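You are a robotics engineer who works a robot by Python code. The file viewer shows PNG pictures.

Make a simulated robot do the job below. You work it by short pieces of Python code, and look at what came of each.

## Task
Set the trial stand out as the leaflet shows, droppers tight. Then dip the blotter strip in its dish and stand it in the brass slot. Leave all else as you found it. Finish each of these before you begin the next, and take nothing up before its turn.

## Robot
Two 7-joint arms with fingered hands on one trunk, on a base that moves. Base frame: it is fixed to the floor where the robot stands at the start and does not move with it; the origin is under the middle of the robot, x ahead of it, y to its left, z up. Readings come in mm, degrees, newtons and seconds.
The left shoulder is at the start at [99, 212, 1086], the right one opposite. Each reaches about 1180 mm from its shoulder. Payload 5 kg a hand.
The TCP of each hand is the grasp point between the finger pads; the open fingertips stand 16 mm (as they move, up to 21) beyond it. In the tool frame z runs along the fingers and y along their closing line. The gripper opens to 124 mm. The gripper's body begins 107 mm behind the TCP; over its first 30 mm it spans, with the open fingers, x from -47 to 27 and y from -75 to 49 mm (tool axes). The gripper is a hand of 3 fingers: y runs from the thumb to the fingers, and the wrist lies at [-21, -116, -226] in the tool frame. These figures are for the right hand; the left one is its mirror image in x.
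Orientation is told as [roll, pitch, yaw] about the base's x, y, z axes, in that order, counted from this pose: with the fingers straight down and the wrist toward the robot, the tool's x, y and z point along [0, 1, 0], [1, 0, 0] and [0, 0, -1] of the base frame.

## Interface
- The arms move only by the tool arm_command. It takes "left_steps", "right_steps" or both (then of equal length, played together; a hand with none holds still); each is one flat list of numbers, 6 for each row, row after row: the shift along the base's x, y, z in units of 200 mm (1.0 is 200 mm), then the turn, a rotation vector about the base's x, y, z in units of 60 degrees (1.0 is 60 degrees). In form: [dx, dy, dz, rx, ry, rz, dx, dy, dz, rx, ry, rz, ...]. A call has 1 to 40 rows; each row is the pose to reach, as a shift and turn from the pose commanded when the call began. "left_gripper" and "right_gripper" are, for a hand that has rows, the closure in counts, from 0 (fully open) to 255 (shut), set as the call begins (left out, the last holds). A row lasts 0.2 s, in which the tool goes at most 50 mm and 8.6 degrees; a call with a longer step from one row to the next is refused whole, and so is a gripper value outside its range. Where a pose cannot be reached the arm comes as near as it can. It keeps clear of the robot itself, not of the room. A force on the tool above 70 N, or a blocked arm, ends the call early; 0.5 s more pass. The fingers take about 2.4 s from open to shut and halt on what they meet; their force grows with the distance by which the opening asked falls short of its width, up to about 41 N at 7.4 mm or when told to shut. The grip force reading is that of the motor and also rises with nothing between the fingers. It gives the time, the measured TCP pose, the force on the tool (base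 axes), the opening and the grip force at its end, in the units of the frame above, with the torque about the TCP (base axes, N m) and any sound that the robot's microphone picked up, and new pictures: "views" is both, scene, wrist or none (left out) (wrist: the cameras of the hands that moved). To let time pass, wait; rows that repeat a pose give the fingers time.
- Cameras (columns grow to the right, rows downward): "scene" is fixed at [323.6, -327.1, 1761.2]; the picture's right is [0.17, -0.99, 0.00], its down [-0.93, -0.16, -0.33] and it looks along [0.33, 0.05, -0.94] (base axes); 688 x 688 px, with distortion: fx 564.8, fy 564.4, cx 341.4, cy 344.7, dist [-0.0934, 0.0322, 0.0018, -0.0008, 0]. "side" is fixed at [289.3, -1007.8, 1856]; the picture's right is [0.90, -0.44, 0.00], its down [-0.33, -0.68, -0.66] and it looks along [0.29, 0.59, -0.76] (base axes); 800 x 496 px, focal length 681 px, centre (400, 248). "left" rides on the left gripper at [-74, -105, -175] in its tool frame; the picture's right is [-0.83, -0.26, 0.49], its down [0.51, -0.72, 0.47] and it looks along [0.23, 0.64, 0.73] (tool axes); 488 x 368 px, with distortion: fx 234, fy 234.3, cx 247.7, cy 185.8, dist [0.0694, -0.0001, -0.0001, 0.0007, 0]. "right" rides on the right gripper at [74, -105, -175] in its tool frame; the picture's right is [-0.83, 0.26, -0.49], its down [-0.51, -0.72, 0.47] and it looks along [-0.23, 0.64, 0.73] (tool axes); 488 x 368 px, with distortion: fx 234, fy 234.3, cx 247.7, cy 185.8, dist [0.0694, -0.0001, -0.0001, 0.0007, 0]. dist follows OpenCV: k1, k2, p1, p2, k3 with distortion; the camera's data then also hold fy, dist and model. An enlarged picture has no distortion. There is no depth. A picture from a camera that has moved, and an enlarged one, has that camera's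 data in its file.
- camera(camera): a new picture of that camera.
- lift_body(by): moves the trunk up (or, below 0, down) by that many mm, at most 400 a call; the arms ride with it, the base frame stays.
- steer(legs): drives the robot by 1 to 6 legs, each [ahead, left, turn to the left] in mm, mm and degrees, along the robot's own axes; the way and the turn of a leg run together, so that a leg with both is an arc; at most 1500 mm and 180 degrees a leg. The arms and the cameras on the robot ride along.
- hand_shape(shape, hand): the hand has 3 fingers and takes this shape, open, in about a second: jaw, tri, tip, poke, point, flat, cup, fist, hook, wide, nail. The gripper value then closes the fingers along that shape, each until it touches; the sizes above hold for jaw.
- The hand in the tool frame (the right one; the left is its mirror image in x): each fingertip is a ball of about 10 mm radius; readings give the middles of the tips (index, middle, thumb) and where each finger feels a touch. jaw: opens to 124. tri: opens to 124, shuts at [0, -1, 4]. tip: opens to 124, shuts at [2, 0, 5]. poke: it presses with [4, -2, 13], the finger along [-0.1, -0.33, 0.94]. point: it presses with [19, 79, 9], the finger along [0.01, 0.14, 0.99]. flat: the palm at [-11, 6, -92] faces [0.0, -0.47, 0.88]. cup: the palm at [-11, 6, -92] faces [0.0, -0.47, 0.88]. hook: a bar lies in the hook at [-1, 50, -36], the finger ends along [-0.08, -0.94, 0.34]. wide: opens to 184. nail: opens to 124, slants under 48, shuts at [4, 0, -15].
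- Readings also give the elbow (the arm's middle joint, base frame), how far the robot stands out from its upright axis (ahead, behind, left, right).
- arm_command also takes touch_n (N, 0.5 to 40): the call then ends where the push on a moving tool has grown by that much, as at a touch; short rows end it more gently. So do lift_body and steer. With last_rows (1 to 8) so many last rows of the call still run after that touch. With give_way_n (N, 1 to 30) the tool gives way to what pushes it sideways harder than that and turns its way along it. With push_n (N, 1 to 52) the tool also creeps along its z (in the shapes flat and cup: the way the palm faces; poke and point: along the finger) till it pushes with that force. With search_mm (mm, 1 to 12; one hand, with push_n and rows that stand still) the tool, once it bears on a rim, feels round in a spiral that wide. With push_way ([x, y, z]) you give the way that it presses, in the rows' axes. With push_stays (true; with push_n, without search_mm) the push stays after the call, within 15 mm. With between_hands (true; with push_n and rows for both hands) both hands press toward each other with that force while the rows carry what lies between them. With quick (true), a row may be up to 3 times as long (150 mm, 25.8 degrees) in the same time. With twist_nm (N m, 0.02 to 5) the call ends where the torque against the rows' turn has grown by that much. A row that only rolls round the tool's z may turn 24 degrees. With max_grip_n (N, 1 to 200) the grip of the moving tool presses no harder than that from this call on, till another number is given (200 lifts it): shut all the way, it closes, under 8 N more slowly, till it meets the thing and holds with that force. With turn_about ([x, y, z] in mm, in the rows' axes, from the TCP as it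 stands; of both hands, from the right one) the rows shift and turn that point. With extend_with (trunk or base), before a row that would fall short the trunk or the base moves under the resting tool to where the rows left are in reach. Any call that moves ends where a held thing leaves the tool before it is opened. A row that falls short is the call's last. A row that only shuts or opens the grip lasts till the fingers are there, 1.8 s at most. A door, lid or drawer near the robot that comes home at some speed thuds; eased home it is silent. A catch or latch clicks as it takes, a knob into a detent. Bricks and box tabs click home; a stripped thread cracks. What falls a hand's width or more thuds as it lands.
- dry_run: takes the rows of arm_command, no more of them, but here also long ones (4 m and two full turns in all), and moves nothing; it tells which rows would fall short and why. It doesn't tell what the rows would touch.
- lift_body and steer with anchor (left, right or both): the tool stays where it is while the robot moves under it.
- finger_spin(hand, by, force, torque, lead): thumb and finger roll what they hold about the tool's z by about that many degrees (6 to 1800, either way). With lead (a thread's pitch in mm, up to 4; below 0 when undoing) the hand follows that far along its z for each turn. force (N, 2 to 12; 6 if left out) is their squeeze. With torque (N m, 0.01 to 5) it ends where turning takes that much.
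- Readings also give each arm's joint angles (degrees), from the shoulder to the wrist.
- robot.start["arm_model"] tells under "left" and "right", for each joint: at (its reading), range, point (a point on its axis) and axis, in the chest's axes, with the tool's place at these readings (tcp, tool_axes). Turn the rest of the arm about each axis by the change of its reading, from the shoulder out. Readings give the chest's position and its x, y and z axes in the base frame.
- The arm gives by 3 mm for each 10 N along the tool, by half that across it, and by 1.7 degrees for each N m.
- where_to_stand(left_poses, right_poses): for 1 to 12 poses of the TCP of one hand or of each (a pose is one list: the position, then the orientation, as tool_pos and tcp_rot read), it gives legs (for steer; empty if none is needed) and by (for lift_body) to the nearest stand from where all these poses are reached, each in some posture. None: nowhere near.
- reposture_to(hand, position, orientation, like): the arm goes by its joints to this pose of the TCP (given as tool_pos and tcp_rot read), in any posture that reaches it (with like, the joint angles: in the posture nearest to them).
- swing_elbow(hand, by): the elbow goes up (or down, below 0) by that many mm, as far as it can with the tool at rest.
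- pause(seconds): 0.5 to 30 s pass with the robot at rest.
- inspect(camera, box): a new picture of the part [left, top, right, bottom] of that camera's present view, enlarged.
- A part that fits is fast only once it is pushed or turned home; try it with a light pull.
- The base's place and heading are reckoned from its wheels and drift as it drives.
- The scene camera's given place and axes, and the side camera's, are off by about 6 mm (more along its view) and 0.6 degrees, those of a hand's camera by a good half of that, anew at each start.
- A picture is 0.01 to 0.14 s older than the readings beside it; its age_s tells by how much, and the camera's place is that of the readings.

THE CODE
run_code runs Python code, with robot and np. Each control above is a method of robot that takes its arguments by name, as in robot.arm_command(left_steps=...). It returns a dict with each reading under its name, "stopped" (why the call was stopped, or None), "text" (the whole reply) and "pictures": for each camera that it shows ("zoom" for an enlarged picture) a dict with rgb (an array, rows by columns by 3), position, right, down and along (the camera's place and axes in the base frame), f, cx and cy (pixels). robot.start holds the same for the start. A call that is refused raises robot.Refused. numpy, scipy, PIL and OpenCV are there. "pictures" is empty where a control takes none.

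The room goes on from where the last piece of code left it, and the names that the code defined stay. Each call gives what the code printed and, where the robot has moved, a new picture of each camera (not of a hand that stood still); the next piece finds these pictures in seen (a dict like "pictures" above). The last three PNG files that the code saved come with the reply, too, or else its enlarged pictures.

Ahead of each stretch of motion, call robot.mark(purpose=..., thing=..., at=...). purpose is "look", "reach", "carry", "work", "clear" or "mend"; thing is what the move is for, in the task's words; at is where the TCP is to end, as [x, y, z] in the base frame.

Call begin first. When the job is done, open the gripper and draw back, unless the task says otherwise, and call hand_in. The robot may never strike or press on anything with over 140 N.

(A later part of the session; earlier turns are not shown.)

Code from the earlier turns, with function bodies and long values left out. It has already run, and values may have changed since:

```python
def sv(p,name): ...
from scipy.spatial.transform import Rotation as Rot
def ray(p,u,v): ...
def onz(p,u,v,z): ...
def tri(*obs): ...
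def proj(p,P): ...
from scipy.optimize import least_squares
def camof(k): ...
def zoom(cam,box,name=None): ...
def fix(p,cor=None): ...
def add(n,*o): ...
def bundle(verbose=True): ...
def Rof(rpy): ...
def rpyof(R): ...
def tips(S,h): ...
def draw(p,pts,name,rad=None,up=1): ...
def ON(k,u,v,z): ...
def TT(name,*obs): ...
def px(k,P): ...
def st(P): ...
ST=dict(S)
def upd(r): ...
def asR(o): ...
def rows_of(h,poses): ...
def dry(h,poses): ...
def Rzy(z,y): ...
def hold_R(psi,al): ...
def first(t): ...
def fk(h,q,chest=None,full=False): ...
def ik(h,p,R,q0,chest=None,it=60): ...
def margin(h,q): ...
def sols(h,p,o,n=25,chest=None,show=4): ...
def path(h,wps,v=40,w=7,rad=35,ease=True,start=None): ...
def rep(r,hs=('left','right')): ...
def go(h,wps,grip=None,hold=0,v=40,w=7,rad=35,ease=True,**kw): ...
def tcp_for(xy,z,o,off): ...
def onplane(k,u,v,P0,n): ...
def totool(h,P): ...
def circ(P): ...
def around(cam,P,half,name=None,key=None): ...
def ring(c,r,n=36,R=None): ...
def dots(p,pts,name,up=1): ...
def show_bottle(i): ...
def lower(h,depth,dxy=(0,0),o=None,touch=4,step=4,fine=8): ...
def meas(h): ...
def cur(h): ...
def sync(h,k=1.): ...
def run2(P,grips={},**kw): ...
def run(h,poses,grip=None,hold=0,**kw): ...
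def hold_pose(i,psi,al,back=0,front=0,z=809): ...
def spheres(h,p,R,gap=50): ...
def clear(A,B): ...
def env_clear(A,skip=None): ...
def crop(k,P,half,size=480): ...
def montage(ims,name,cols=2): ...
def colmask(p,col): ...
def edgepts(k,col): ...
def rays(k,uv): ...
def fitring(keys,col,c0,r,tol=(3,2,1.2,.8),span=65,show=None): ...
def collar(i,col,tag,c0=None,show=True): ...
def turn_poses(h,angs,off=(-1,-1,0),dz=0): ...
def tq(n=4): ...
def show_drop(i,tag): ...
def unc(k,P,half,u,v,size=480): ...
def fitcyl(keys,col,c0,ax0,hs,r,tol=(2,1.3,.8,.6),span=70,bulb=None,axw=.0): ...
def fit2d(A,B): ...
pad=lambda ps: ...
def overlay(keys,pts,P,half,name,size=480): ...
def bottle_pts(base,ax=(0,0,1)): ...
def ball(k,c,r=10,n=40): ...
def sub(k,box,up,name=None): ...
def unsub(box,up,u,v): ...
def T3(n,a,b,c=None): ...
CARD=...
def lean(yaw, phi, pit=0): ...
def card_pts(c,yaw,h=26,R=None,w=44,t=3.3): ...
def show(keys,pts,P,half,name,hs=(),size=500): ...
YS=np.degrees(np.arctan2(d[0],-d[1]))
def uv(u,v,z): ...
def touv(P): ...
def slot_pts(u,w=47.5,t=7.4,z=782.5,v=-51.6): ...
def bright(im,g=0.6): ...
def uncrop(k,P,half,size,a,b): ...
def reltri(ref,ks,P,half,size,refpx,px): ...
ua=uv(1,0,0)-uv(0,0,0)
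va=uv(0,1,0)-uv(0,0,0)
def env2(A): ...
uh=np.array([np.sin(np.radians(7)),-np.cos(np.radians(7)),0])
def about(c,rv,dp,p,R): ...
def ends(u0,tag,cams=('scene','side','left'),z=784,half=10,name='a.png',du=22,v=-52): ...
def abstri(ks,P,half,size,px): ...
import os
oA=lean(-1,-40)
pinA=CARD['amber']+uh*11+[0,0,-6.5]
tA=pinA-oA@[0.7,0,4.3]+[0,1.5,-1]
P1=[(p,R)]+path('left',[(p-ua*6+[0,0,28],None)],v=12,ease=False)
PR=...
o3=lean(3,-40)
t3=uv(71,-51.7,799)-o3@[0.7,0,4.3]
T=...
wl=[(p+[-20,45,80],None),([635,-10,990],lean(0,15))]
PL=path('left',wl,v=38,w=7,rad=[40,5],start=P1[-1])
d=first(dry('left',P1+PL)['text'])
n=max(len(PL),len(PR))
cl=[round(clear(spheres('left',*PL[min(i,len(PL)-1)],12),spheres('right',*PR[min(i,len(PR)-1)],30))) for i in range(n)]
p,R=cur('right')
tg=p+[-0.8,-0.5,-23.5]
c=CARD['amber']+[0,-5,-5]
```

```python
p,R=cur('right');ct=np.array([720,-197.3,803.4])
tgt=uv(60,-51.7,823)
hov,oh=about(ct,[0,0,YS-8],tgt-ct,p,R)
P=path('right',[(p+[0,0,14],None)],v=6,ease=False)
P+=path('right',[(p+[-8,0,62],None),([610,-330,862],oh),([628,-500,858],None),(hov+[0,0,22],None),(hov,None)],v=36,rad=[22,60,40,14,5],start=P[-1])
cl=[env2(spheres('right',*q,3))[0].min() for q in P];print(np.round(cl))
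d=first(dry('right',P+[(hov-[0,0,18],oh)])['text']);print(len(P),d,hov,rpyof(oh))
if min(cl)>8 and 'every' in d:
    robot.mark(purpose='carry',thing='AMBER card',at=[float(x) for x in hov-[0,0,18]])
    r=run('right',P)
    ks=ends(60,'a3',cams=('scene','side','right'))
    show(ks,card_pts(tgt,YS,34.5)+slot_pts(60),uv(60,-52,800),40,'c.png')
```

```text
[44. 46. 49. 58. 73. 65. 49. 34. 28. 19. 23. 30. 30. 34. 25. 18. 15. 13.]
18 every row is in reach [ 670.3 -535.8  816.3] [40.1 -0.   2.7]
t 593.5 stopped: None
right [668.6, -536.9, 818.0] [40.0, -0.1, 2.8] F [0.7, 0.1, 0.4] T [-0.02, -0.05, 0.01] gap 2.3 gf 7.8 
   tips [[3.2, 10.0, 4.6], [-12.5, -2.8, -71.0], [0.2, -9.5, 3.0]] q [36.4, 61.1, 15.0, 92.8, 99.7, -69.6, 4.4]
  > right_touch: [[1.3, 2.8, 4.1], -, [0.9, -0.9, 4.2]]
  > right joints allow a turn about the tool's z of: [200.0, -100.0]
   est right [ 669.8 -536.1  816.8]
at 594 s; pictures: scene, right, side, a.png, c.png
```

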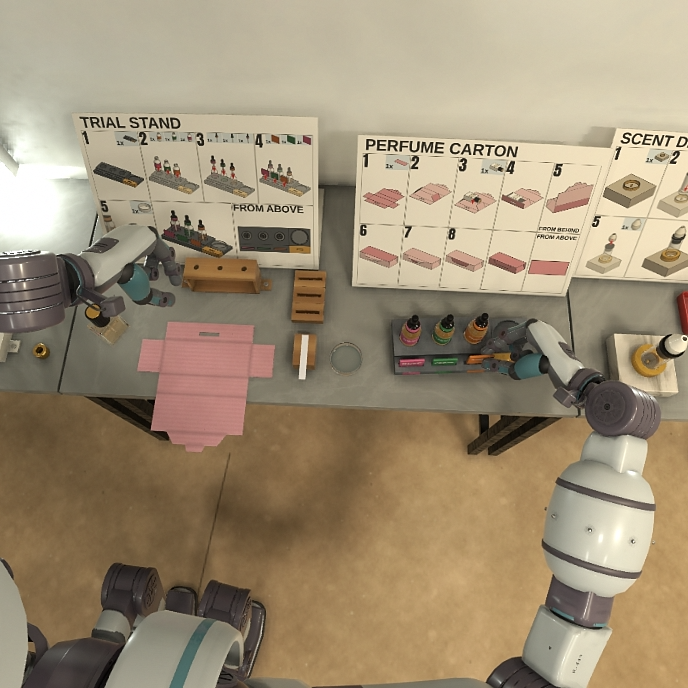

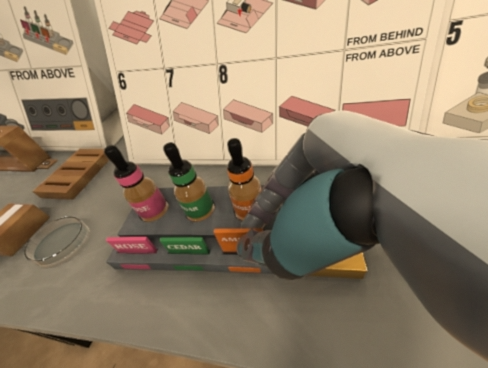

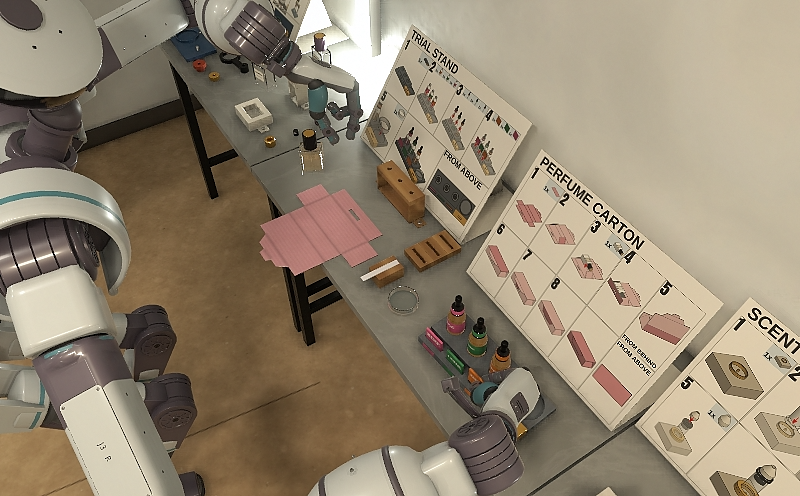

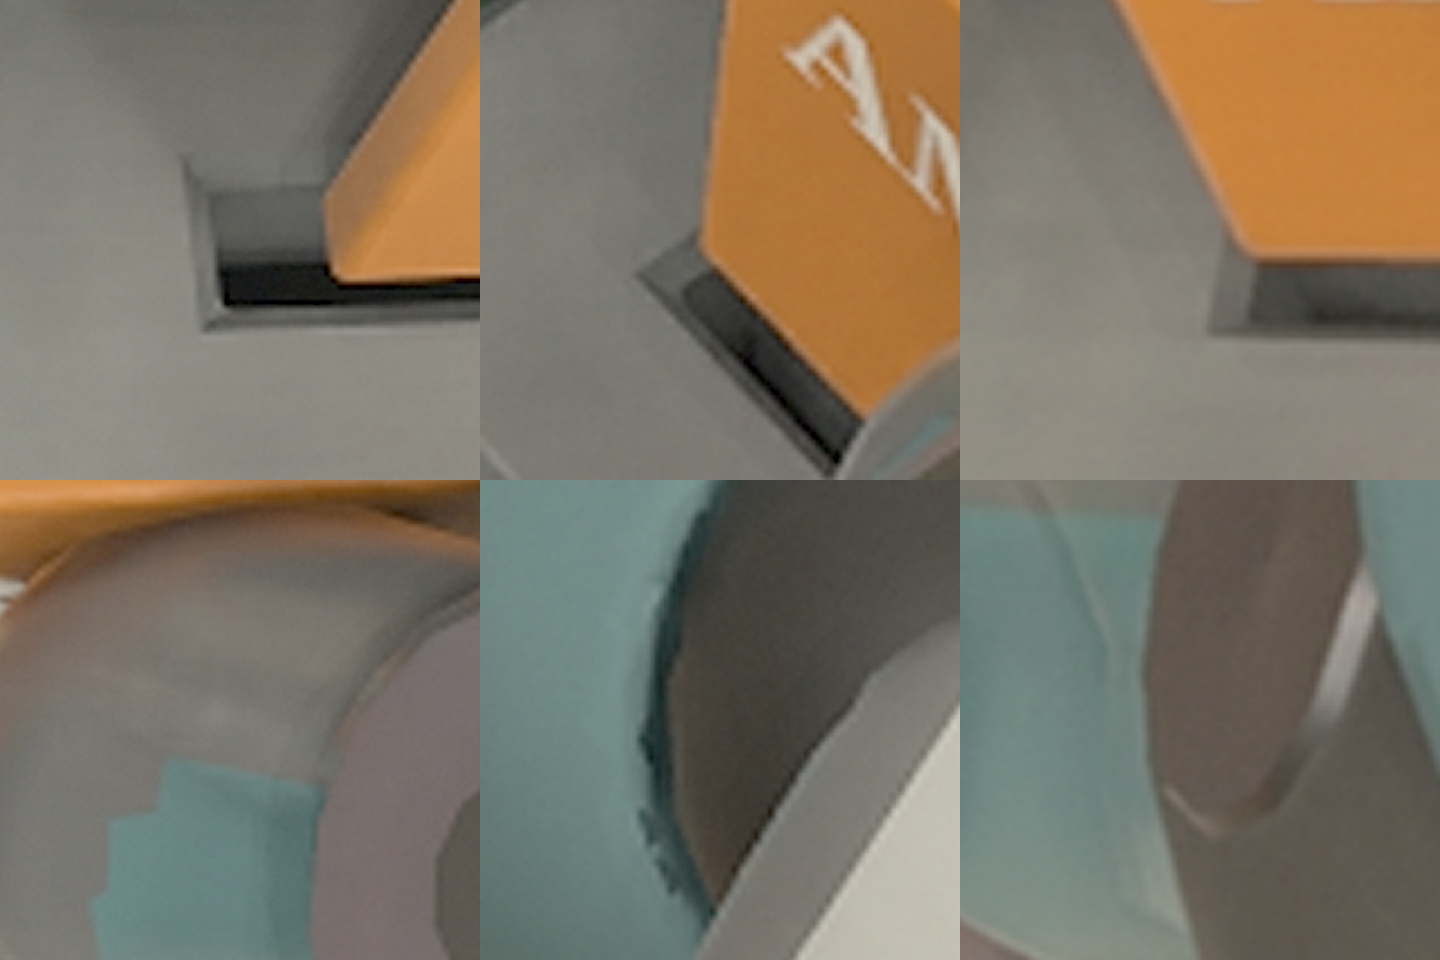

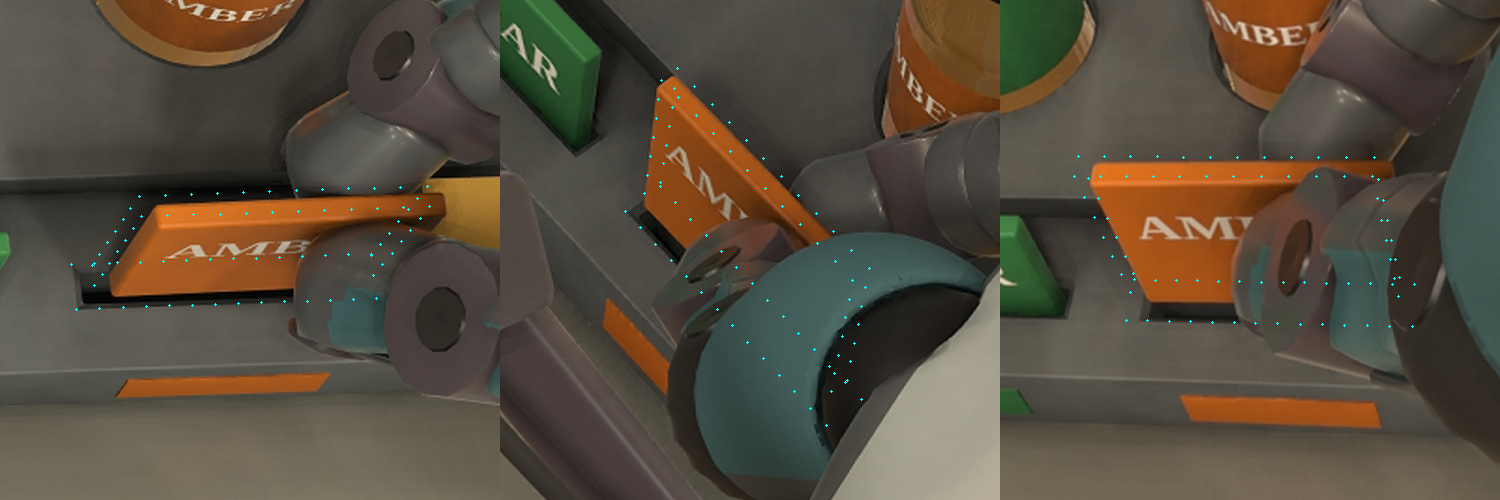

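```python
X,e=reltri(uv(60-23.75,-55.3,782.5),ks,uv(38,-52,784),10,480,[(203,333),(156,274),(245,337)],[(336,284),(219,250),(284,258)]);print(X,e)
print('slot',abstri(ks[:2],uv(38,-52,784),10,480,[(203,333),(156,274)]))
for n,a,b in [('FL',(158,225),(157,88)),('BL',(157,205),(174,76))]:
    print(n,abstri(ks[:2],uv(60,-52,800),40,500,[a,b]))
for a in [(157,205),(444,193)]: print(touv(ON('sc_a3',*uncrop('sc_a3',uv(60,-52,800),40,500,*a),823.5)))
for a in [(93,163),(393,162)]: print(touv(ON('r_a3',*uncrop('r_a3',uv(60,-52,800),40,500,*a),823.5)))
```

```text
[ 40.  -55.9 790.3] [0.1 0.1 0.1]
slot (array([ 36.4, -55.2, 782.5]), array([0.1, 0.1]))
FL (array([ 39.7, -55.8, 825.6]), array([0.2, 0.2]))
BL (array([ 39.8, -52.6, 826. ]), array([0.1, 0.1]))
[ 40.4 -51.7 823.5]
[ 84.3 -51.4 823.5]
[ 40.6 -51.4 823.5]
[ 84.8 -51.2 823.5]
at 594 s; pictures: none, as the robot has not moved
```

```python
p,R=cur('right');s=-ua*1.9+va*2.4
r=run('right',[(p+s*.7+[0,0,-2],R),(p+s+[0,0,-4.2],R),(p+s+[0,0,-6],R)])
ks=ends(60,'a4',cams=('scene','side','right'),name='tmp.png');os.remove('tmp.png')
montage([bright(crop(k,uv(38,-52,784),10,480)) for k in ks],'a.png',3)
```

```text
t 599.5 stopped: None
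right [671.8, -534.4, 810.5] [39.9, 0.0, 2.7] F [0.4, 0.0, -0.1] T [-0.03, -0.02, -0.02] gap 0.0 gf 7.9 
   tips [[3.2, 10.0, 4.6], [-12.5, -2.8, -71.0], [-0.4, -8.5, 3.8]] q [36.6, 60.6, 14.3, 92.6, 99.2, -69.2, 4.2]
  > right_touch: [[2.1, 2.8, 4.3], -, [1.2, -1.4, 4.9]]
  > right joints allow a turn about the tool's z of: [200.0, -100.0]
   est right [ 671.8 -534.   810.7]
at 600 s; pictures: scene, right, side, a.png
```

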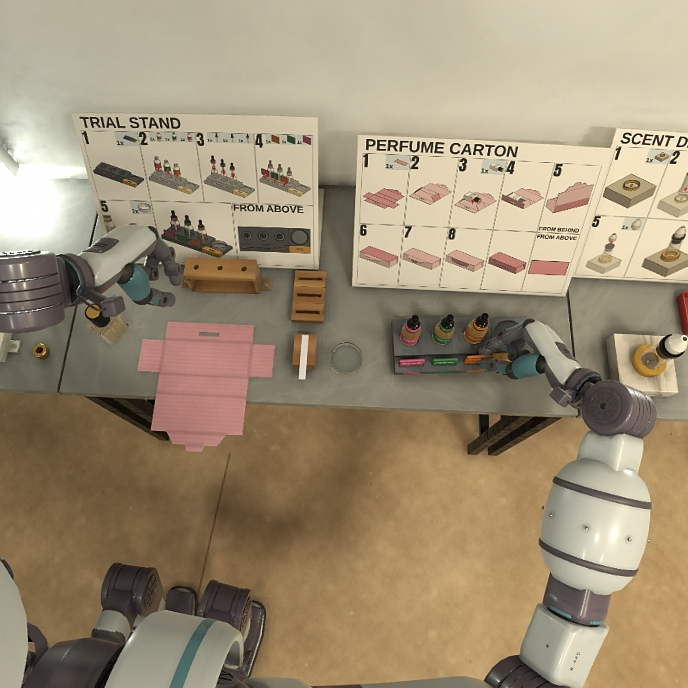

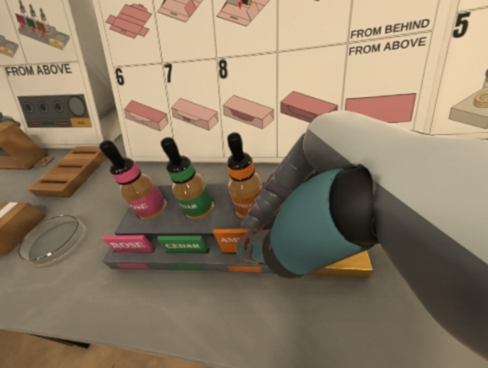

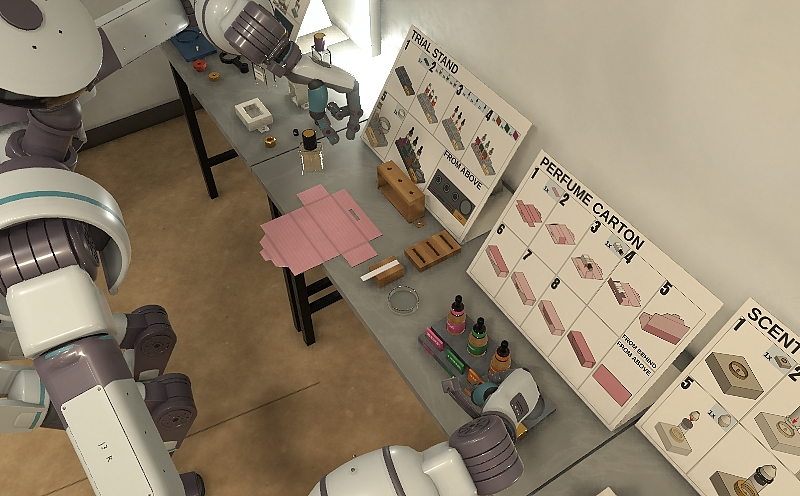

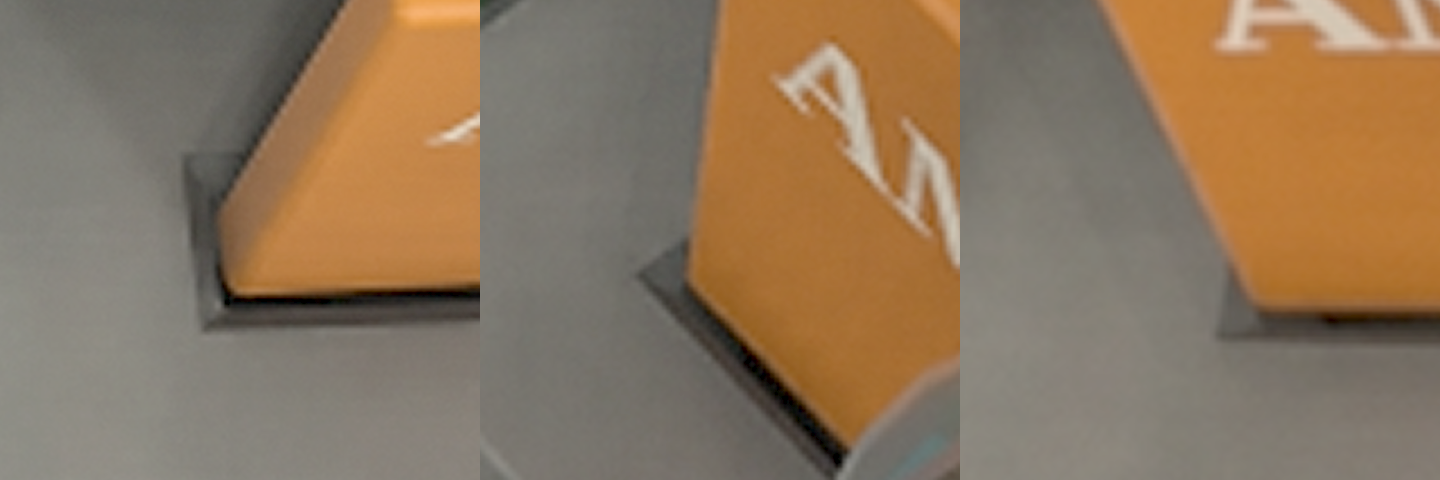

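```python
X,e=reltri(uv(60-23.75,-55.3,782.5),ks,uv(38,-52,784),10,480,[(203,333),(156,274),(253,341)],[(228,299),(206,285),(296,312)]);print(X,e)
du,dv=38.1-X[0],-53.4-X[1];print(du,dv)
if abs(du)<1.2 and abs(dv)<1.2:
    p,R=cur('right')
    P=[(p+ua*du*.7+va*dv*.6+[0,0,-d],R) for d in np.arange(1,X[2]-770.5+.1,1.5)]
    r=run('right',P,touch_n=3)
    c=uv(60,-51.5,795)
    for cam,k in [('side','sd_a6'),('scene','sc_a6'),('right','r_a6')]: around(cam,c,55,None,k)
    show(['sc_a6','sd_a6','r_a6'],card_pts(uv(60,-51.7,805),YS,22)+slot_pts(60),c,40,'c.png')
    around('scene',[639,-284,772],45,'a.png','sc_d1');around('side',[639,-284,772],58,'b.png','sd_d1')
```

```text
[ 37.6 -53.7 781.8] [0. 0. 0.]
0.5200000000000031 0.28999999999999915
t 606.4 stopped: None
right [671.9, -534.0, 801.5] [39.9, 0.0, 2.7] F [-0.5, 0.1, -0.1] T [-0.02, 0.01, 0.02] gap 0.0 gf 8.5 
   tips [[3.2, 10.0, 4.6], [-12.5, -2.8, -71.0], [-0.4, -8.5, 3.8]] q [36.6, 60.1, 13.9, 92.2, 98.9, -68.8, 3.5]
  > right_touch: [[2.7, 3.1, 4.0], -, [1.9, -1.0, 4.9]]
  > right joints allow a turn about the tool's z of: [200.0, -100.0]
   est right [ 672.  -534.2  801. ]
at 610 s; pictures: scene, right, side, c.png, a.png, b.png
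```

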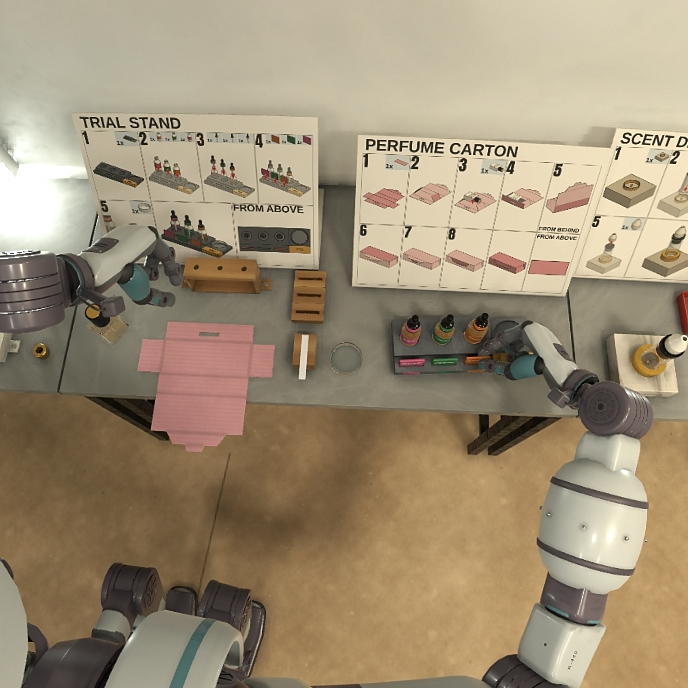

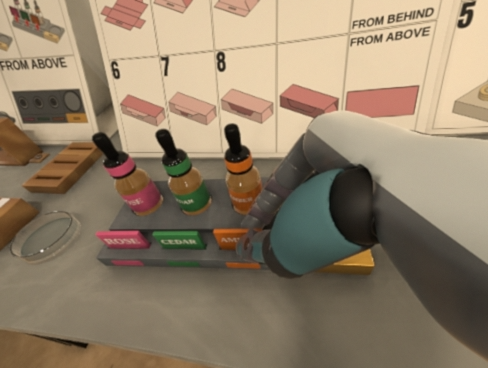

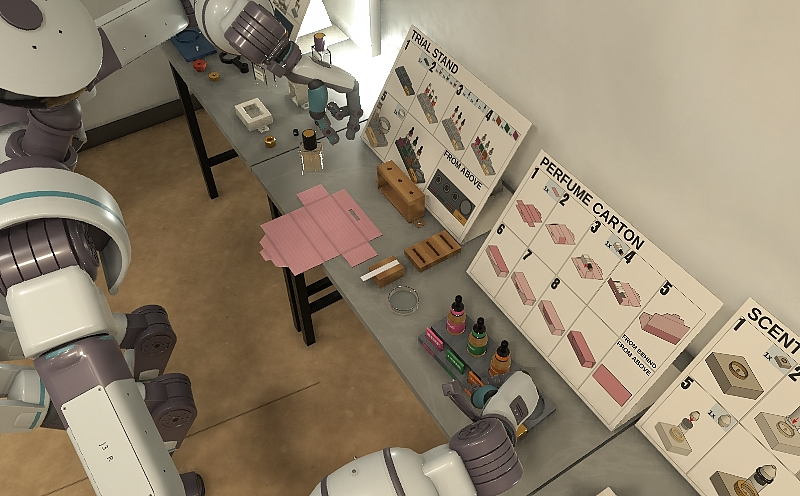

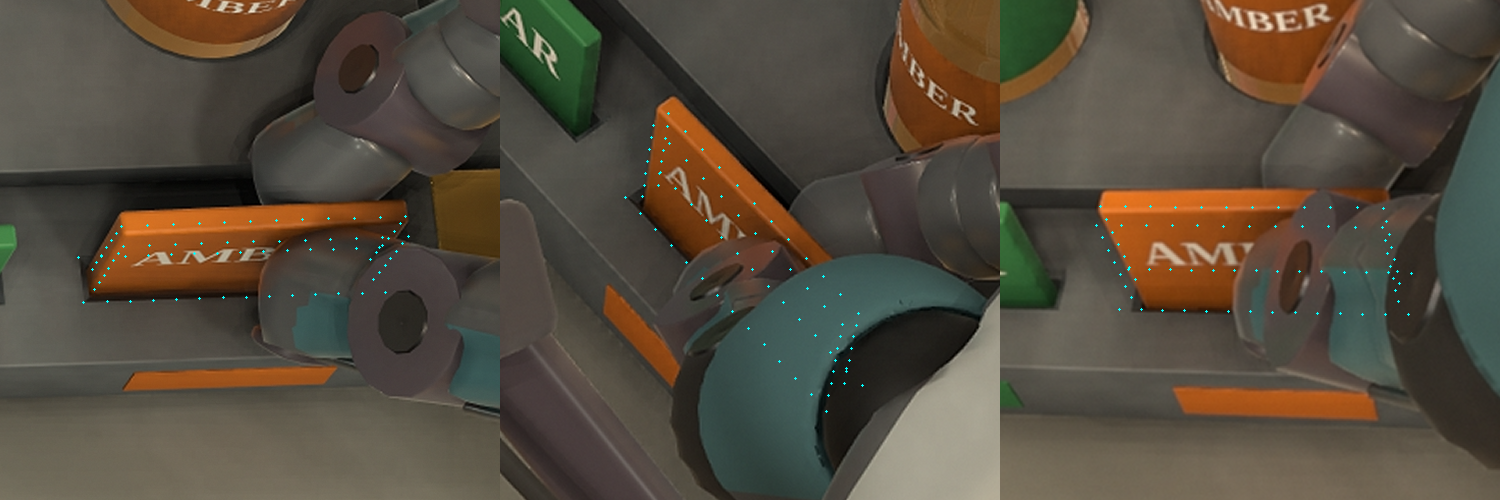

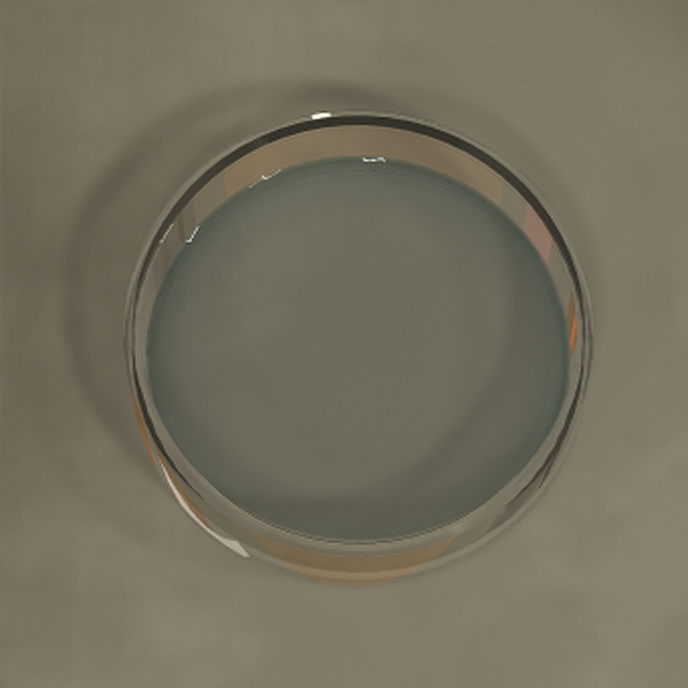

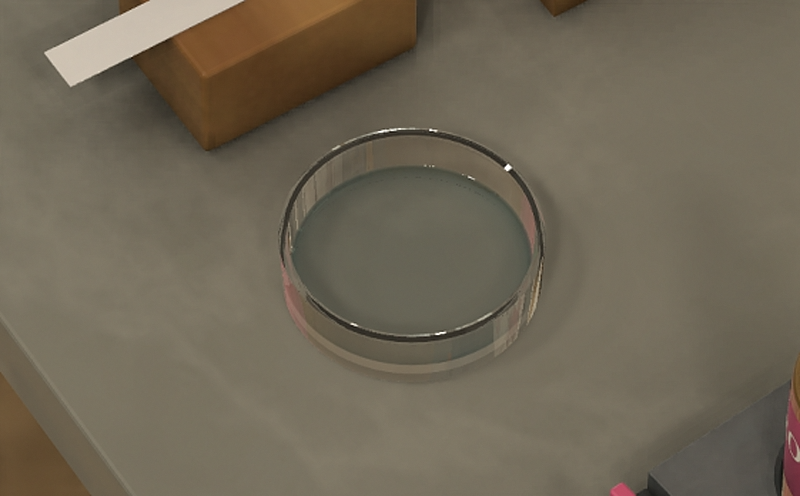

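```python
def fitcirc(obs,x0,fixr=None):
    def f(x):
        out=[]
        for k,pts in obs:
            for a in pts:
                X=ON(k,*a,x[2]);out.append(np.linalg.norm(X[:2]-x[:2])-(fixr or x[3]))
        return np.r_[out,(x[3]-x0[3])*1e-3]
    s=least_squares(f,np.array(x0,float));return s.x.round(2),np.abs(s.fun).max().round(2)
print('rim',fitcirc([('sc_d1',[(358,111),(123,338),(594,338),(358,549),(193,177),(525,177)]),('sd_d1',[(410,128),(278,238),(546,243),(412,343)])],[639,-284,780,30.5]))
for k,a in [('sc_d1',(358,588)),('sd_d1',(412,377))]:
    print('base',[ (z,np.linalg.norm(ON(k,*a,z)[:2]-[639,-284]).round(1)) for z in (760,761.5,763)])
print('liq',fitcirc([('sc_d1',[(362,156),(146,355),(570,355),(215,210),(510,215)]),('sd_d1',[(412,166),(291,258),(533,260),(330,190),(495,192)])],[639,-284,768,28]))
print('seat outer',fitcirc([('sc_s6',[(310,92),(142,255),(511,262),(340,431),(460,148),(190,140)]),('sd_s6',[(434,124),(336,215),(562,228),(460,327)])],[735,-583,776,33]))
print('seat inner',fitcirc([('sc_s6',[(310,98),(149,255),(502,265),(340,426)]),('sd_s6',[(434,129),(341,215),(557,228),(460,324)])],[735,-583,775,32]))
print('seat floor',fitcirc([('sc_s6',[(310,106),(494,270),(440,150),(470,375)]),('sd_s6',[(434,136),(370,158),(510,160),(554,228)])],[735,-583,772,32],fixr=31.8))
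print(uv(132,0,772))
```

```text
rim (array([ 639.8, -285.1,  778.9,   30.7]), np.float64(0.55))
base [(760, np.float64(29.4)), (761.5, np.float64(29.8)), (763, np.float64(30.2))]
base [(760, np.float64(27.5)), (761.5, np.float64(28.6)), (763, np.float64(29.6))]
liq (array([ 639.7, -285.2,  768.3,   28.1]), np.float64(0.18))
seat outer (array([ 735.2, -583.3,  776. ,   32.9]), np.float64(0.63))
seat inner (array([ 735.6, -583. ,  774.5,   31.6]), np.float64(0.31))
seat floor (array([ 735.6, -583.4,  770.9,   32. ]), np.float64(0.97))
[ 734.9 -582.5  772. ]
at 610 s; pictures: none, as the robot has not moved
```

```python
D0=np.array([639.8,-285.1,779.3]);SEAT=np.array([735.3,-583.1,770.7])
oD=Rof([0,0,20])
p,R=cur('right')
P0=[(p+[0,0,-1.5],R)]
P1=[P0[0]]+path('right',[(p+ua*6+[0,0,28],None)],v=12,ease=False,start=P0[0])
w2=[(p+[-35,-5,62],None),([600,-400,872],lean(14,-12)),(D0+[-1,1,48],oD)]
P2=path('right',w2,v=38,w=7,rad=[30,60,5],start=P1[-1])
cl=[env2(spheres('right',*q,14))[0].min() for q in P1+P2];print(np.round(cl))
oT=Rot.from_rotvec(np.radians(-7)*oD[:,0]).as_matrix()@oD;print(oT[:,1])
T=path('right',[(D0+[0,0,1],None),(D0+[0,0,60],None),([600,-480,850],None),([660,-610,850],None),(SEAT+[0,0,60],None),(SEAT+[0,0,22],oT)],v=120,w=25,ease=False,start=P2[-1])
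d=dry('right',P1+P2+T)['text'];print(len(P2),d[:400])
```

```text
[ 7.  9. 10. 13. 21. 36. 35. 41. 40. 36. 30. 38. 62. 78. 86.]
[0.9 0.3 0.1]
11 every row is in reach
right fingertips at the last pose, as now bent (base frame): [[744.0, -576.0, 788.0], [729.0, -599.0, 862.0], [728.0, -585.0, 787.0]]
at 614 s; pictures: scene, side
```

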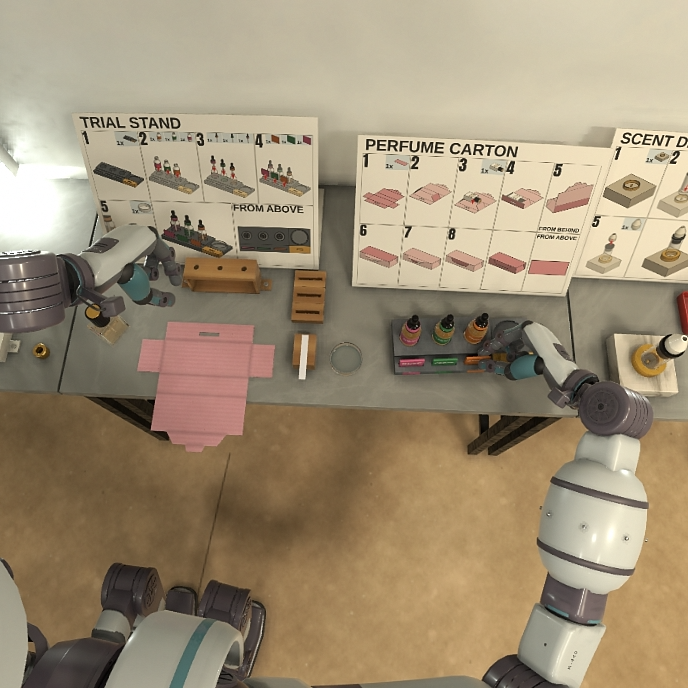

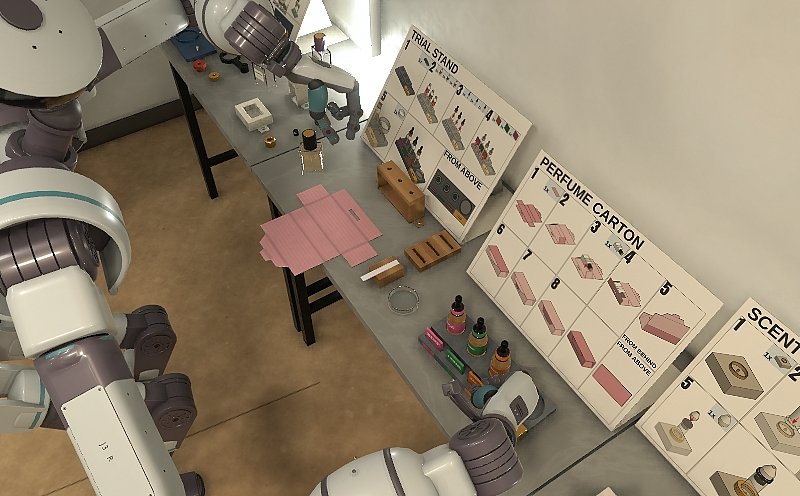

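```python
cl=[env2(spheres('right',*q,min(90,12+11*(i+1))))[0].min() for i,q in enumerate(P2)];print(np.round(cl))
robot.mark(purpose='clear',thing='AMBER card',at=[float(x) for x in P1[-1][0]])
r=run('right',P1,grip=230)
robot.mark(purpose='reach',thing='dish',at=[float(x) for x in D0])
r=run('right',path('right',w2,v=38,w=7,rad=[30,60,5]),grip=80 if min(cl)>10 else 200)
r=upd(robot.hand_shape(shape='tri',hand='right'))
r=go('right',[(D0+[-0.5,1.2,19],oD)],grip=98,v=7)
c=D0+[0,0,6]
for cam,k in [('scene','sc_d2'),('right','r_d2'),('left','l_d2'),('side','sd_d2')]: around(cam,c,70,None,k)
show(['sc_d2','r_d2','l_d2','sd_d2'],ring(D0,30.6),c,62,'c.png',['right'])
print(tips(ST,'right'))
```

```text
[18. 28. 28. 28. 26. 13. 22. 38. 62. 78. 86.]
t 615.6 stopped: None
right [672.9, -539.8, 828.5] [39.9, 0.0, 2.7] F [1.0, -0.1, 0.1] T [-0.02, 0.03, -0.01] gap 11.3 gf 0.1 
   tips [[2.6, 16.2, 4.8], [-13.4, -3.7, -63.8], [0.0, -17.2, 4.2]] q [37.8, 61.7, 14.5, 92.3, 99.9, -70.2, 4.8]
  > right joints allow a turn about the tool's z of: [190.0, -90.0]
   est right [ 673.1 -540.   828.8]
t 618.6 stopped: None
right [639.7, -284.8, 829.7] [0.0, -0.1, 19.9] F [0.0, -0.4, 0.8] T [0.0, 0.03, -0.02] gap 87.1 gf 0.0 
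   tips [[-0.3, 52.3, 4.6], [-12.4, -3.7, -57.5], [-0.2, -53.7, 3.7]] q [61.2, 61.1, -20.6, 128.9, 57.4, -78.7, 25.8]
  > right joints allow a turn about the tool's z of: [120.0, -210.0]
   est right [ 639.1 -284.3  828. ]
t 621.5 stopped: None
right [639.3, -284.1, 797.4] [0.1, -0.1, 19.9] F [0.5, -0.3, 0.0] T [-0.03, -0.01, 0.03] gap 76.8 gf 0.1 
   tips [[11.6, 47.8, 5.0], [-11.8, 48.3, 6.0], [-0.1, -49.3, 4.5]] q [57.9, 60.9, -21.2, 128.1, 54.8, -75.5, 25.3]
  > right joints allow a turn about the tool's z of: [120.0, -210.0]
   est right [ 639.3 -284.   798. ]
[[ 680.3 -256.9  792.5]
 [ 688.7 -278.7  791.5]
 [ 593.  -301.   792.8]]
at 623 s; pictures: scene, right, side, c.png
```

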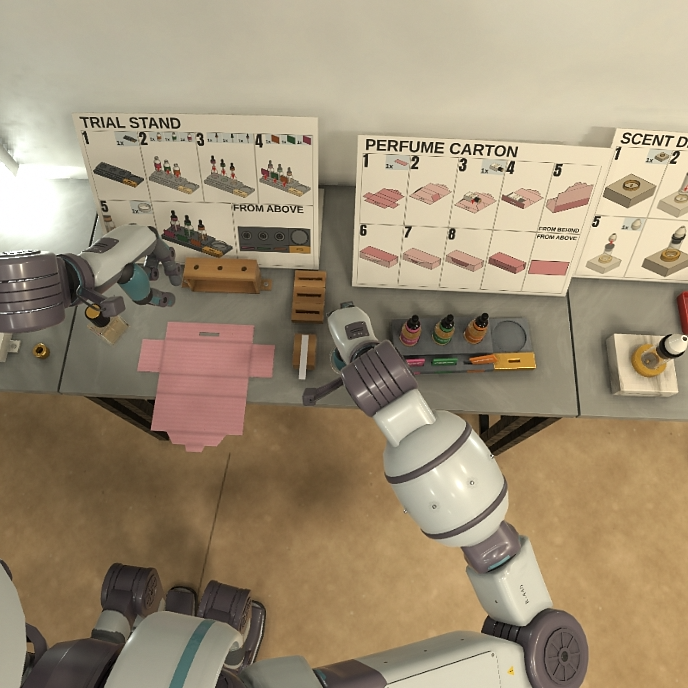

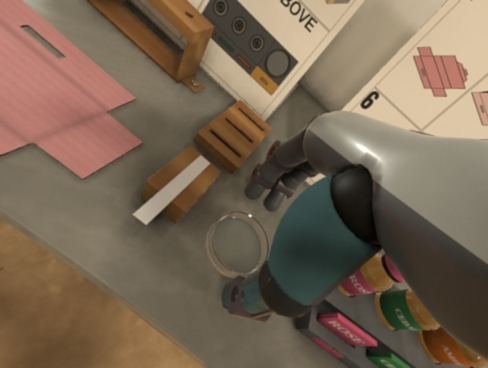

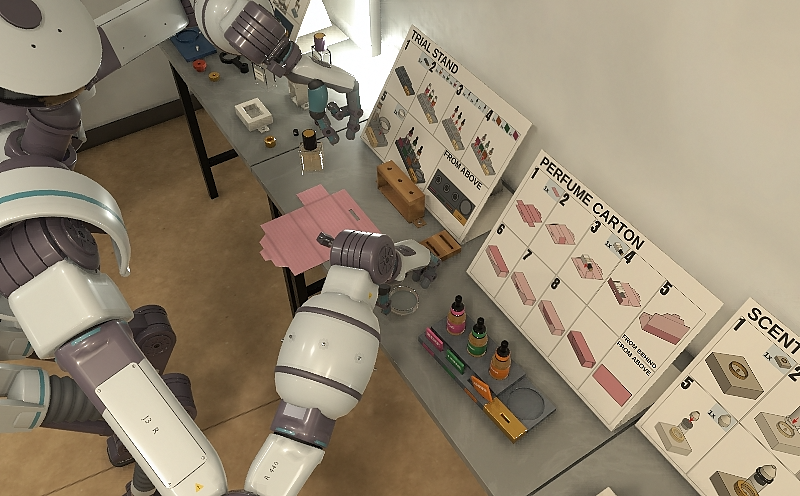

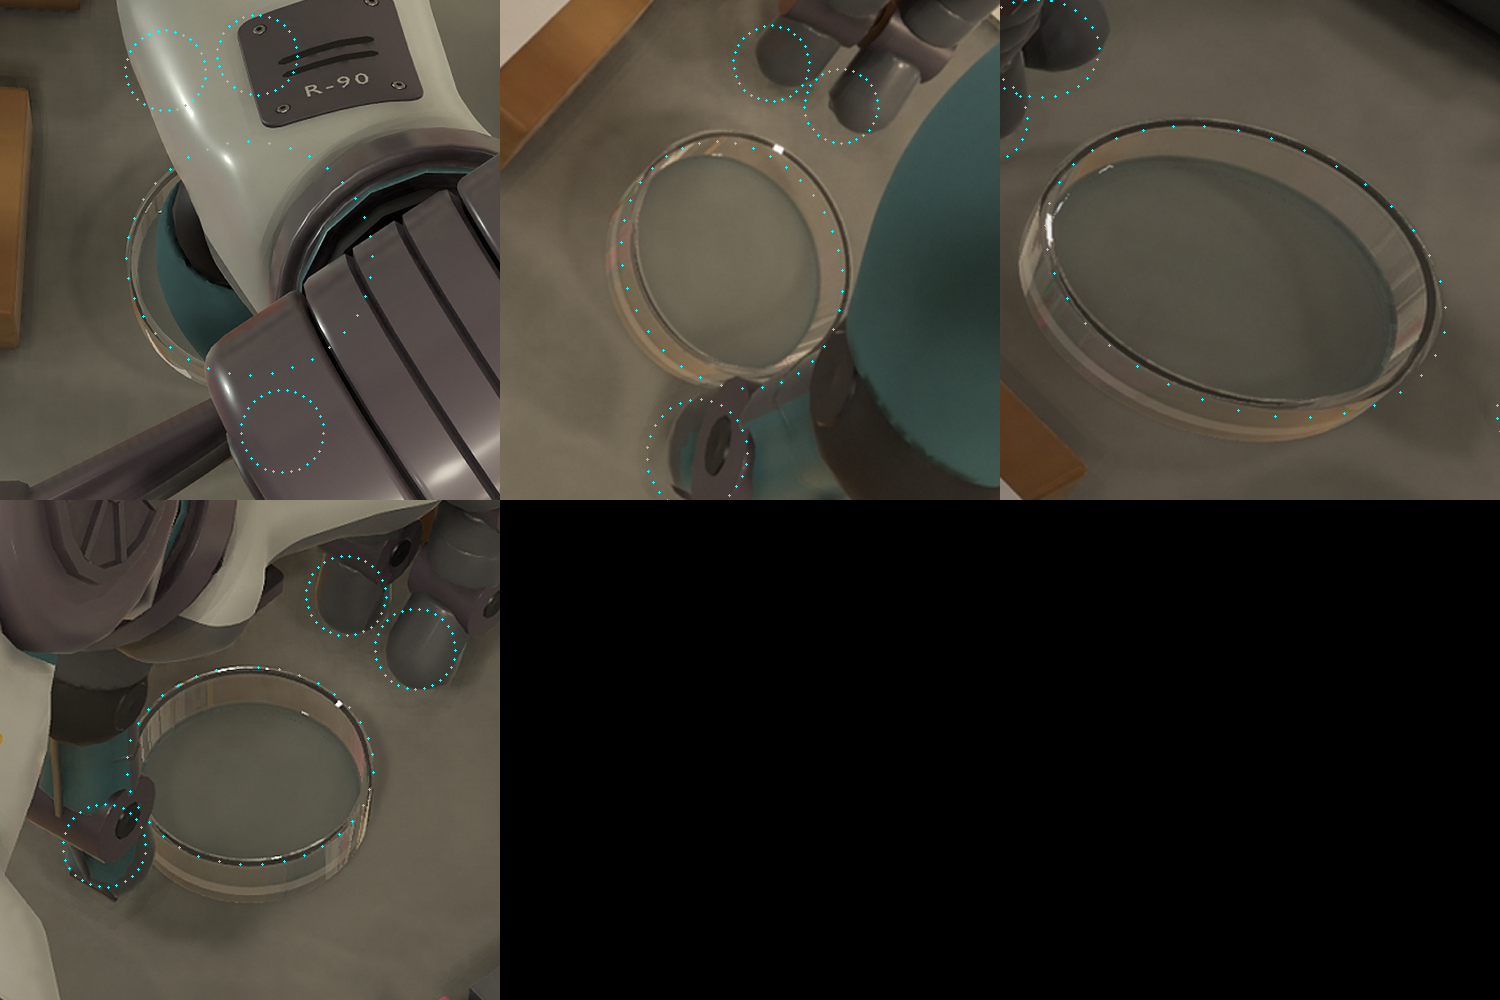

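```python
p,R=cur('right');tg=p+[-0.6,1.8,-17.3]
robot.mark(purpose='reach',thing='dish',at=[float(x) for x in tg])
r=go('right',[(tg,None)],grip=108,v=7)
r=run('right',[cur('right')],grip=255,hold=3,max_grip_n=7)
c=D0+[0,0,0]
for cam,k in [('right','r_d3'),('left','l_d3'),('side','sd_d3')]: around(cam,c,70,None,k)
show(['r_d3','l_d3','sd_d3'],ring(D0,30.6),c,58,'c.png',['right'])
print(tips(ST,'right'))
```

```text
t 624.3 stopped: None
right [637.7, -281.2, 779.8] [0.0, -0.1, 19.9] F [-0.2, -0.3, 0.2] T [0.0, 0.0, 0.02] gap 71.3 gf 0.1 
   tips [[11.8, 45.0, 4.2], [-12.6, 44.7, 5.2], [-0.6, -47.5, 4.1]] q [56.2, 60.5, -21.8, 127.9, 53.0, -74.1, 25.3]
  > right joints allow a turn about the tool's z of: [120.0, -210.0]
   est right [ 638.4 -281.9  780.5]
t 626.1 stopped: None
right [637.7, -281.1, 779.8] [0.0, -0.1, 19.9] F [0.3, -0.7, 0.1] T [-0.05, -0.06, 0.05] gap 52.7 gf 7.3 
   tips [[11.7, 34.7, 5.2], [-12.2, 34.8, 4.8], [0.5, -39.2, 4.4]] q [56.2, 60.5, -21.8, 127.9, 53.0, -74.0, 25.3]
  > left_mean force: [0.16, -0.15, -0.04]
  > right_mean force: [-0.13, 0.0, 0.1]
  > right_touch: [[8.5, 28.1, 4.1], [-8.3, 28.7, 5.7], [-0.1, -31.0, 3.0]]
  > right joints allow a turn about the tool's z of: [120.0, -210.0]
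   est right [ 638.2 -281.6  780.3]
[[ 666.4 -258.3  774.7]
 [ 674.6 -280.7  775.1]
 [ 600.7 -294.   775.3]]
at 627 s; pictures: scene, right, side, c.png
```

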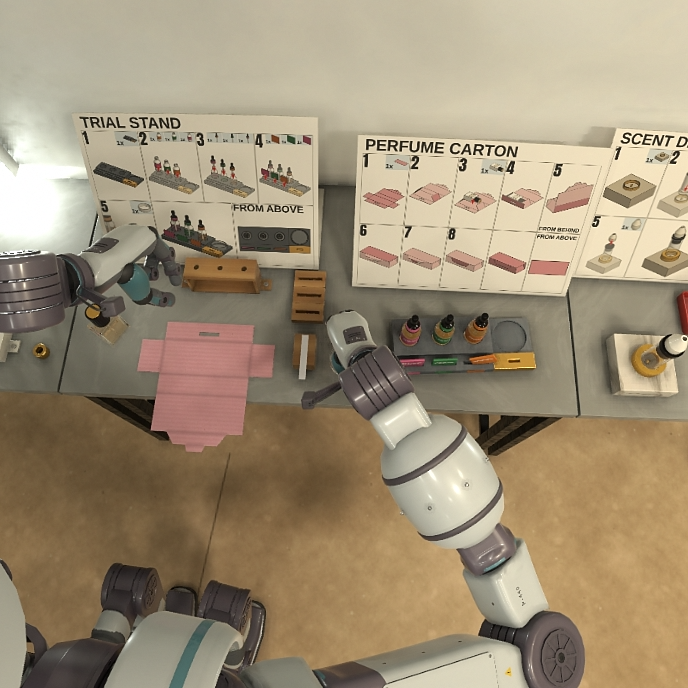

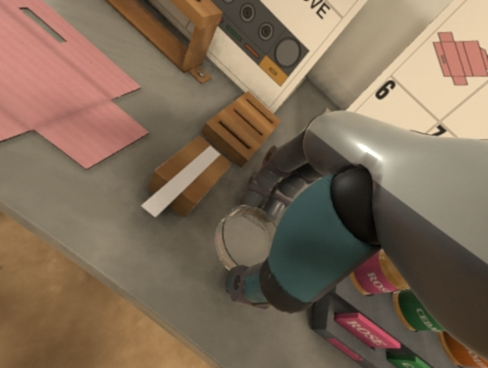

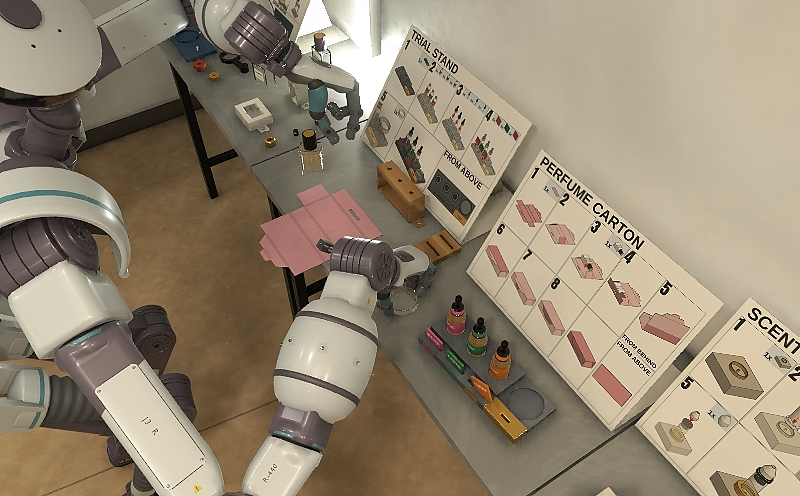

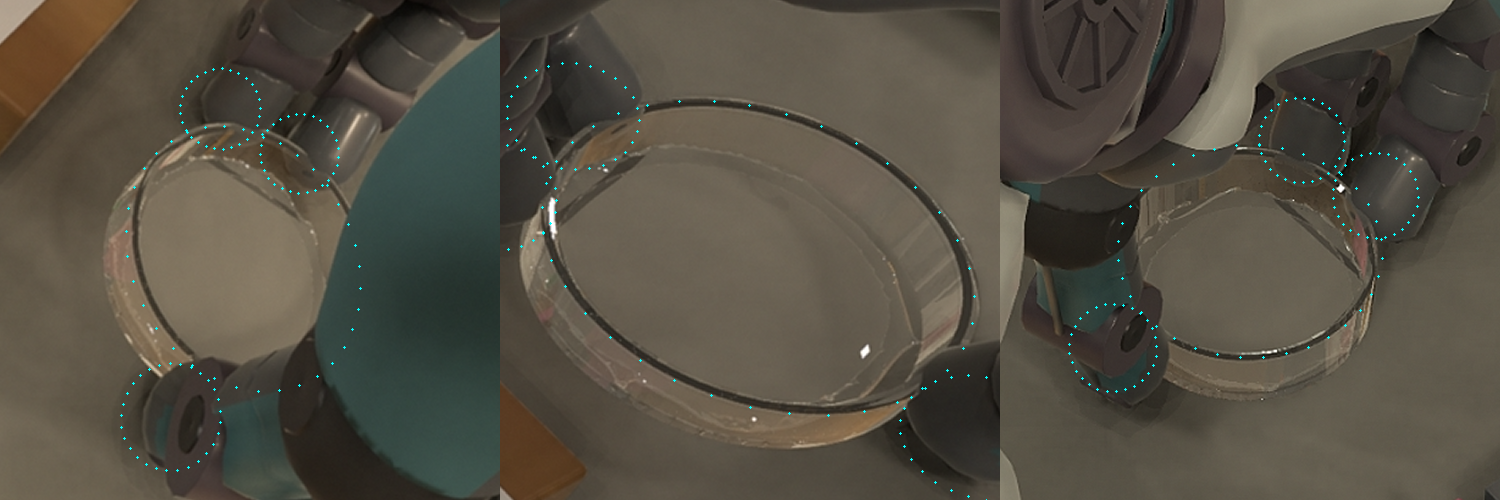

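```python
def smooth(h,wps,n,rad,ramp=.3,start=None):
    Dn=[start or cur(h)]+path(h,wps,v=1.,w=.25,rad=rad,ease=False,start=start)
    t=(np.arange(n)+.5)/n;sp=np.sin(np.pi/2*np.minimum(1,np.minimum(t,1-t)/ramp))**2
    s=np.cumsum(sp)/sp.sum()*(len(Dn)-1);out=[]
    for x in s:
        i=min(int(x),len(Dn)-2);f=x-i;a,b=Dn[i],Dn[i+1]
        out.append((a[0]+(b[0]-a[0])*f,Rot.from_rotvec(Rot.from_matrix(b[1]@a[1].T).as_rotvec()*f).as_matrix()@a[1]))
    return out
def spheres3(h,p,R,gap):
    A=spheres(h,p,R,gap)[:-3];g=gap/2+9;out=[]
    for x in (-13,12):
        for q,r_ in [([x,g,4],9.5),([x,g+6,-11],11),([x,g*.7+22,-26],11.5),([x,g*.45+35,-40],12),([x,g*.25+37,-65],12),([x,39,-90],12)]: out.append(np.r_[p+R@q,r_])
    return np.vstack([A,out])
p,R=cur('right');offD=p-D0;print(offD,touv(p))
hov=SEAT+[0,0,17.8+15]+offD
wps=[(p+[-2,0,54],None),(uv(-135,-98,838),None),(uv(95,-104,838),None),(uv(138,-45,830),None),(hov+[0,0,8],None),(hov,None)]
P=smooth('right',wps,36,[28,45,45,25,5,1],ramp=.22)
X=np.array([p]+[q[0] for q in P]);acc=np.linalg.norm(np.diff(X,2,axis=0)[:,:2],axis=1)/.04
cl=[env2(spheres3('right',*q,58))[0].min() for q in P];print(np.round(cl),acc.max().round(),np.linalg.norm(np.diff(X,axis=0),axis=1).max())
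print(touv(X).round().tolist())
d=first(dry('right',P)['text']);print(d)
```

```text
[-1.6  3.5  1. ] [-182.3  -33.2  780.3]
[83. 83. 84. 85. 88. 88. 84. 76. 69. 63. 55. 46. 37. 30. 27. 27. 30. 30. 29. 29. 34. 30. 30. 28. 27. 24. 24. 27. 30. 31. 32. 35. 36. 36. 36. 36.] 189.0 16.66630885822423
[[-182.0, -33.0, 780.0], [-182.0, -33.0, 780.0], [-182.0, -33.0, 782.0], [-182.0, -33.0, 786.0], [-182.0, -34.0, 792.0], [-182.0, -34.0, 803.0], [-182.0, -35.0, 816.0], [-178.0, -41.0, 829.0], [-169.0, -53.0, 835.0], [-159.0, -67.0, 836.0], [-147.0, -79.0, 837.0], [-134.0, -88.0, 837.0], [-119.0, -95.0, 838.0], [-102.0, -98.0, 838.0], [-86.0, -99.0, 838.0], [-69.0, -100.0, 838.0], [-52.0, -100.0, 838.0], [-36.0, -101.0, 838.0], [-19.0, -101.0, 838.0], [-2.0, -101.0, 838.0], [14.0, -102.0, 838.0], [31.0, -102.0, 838.0], [48.0, -103.0, 838.0], [64.0, -102.0, 838.0], [81.0, -99.0, 837.0], [96.0, -93.0, 837.0], [109.0, -83.0, 835.0], [120.0, -70.0, 833.0], [129.0, -56.0, 831.0], [134.0, -41.0, 828.0], [134.0, -27.0, 823.0], [132.0, -15.0, 818.0], [130.0, -5.0, 814.0], [129.0, -1.0, 810.0], [129.0, -1.0, 806.0], [129.0, -1.0, 805.0], [129.0, -1.0, 804.0]]
every row is in reach
at 631 s; pictures: scene, side
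```

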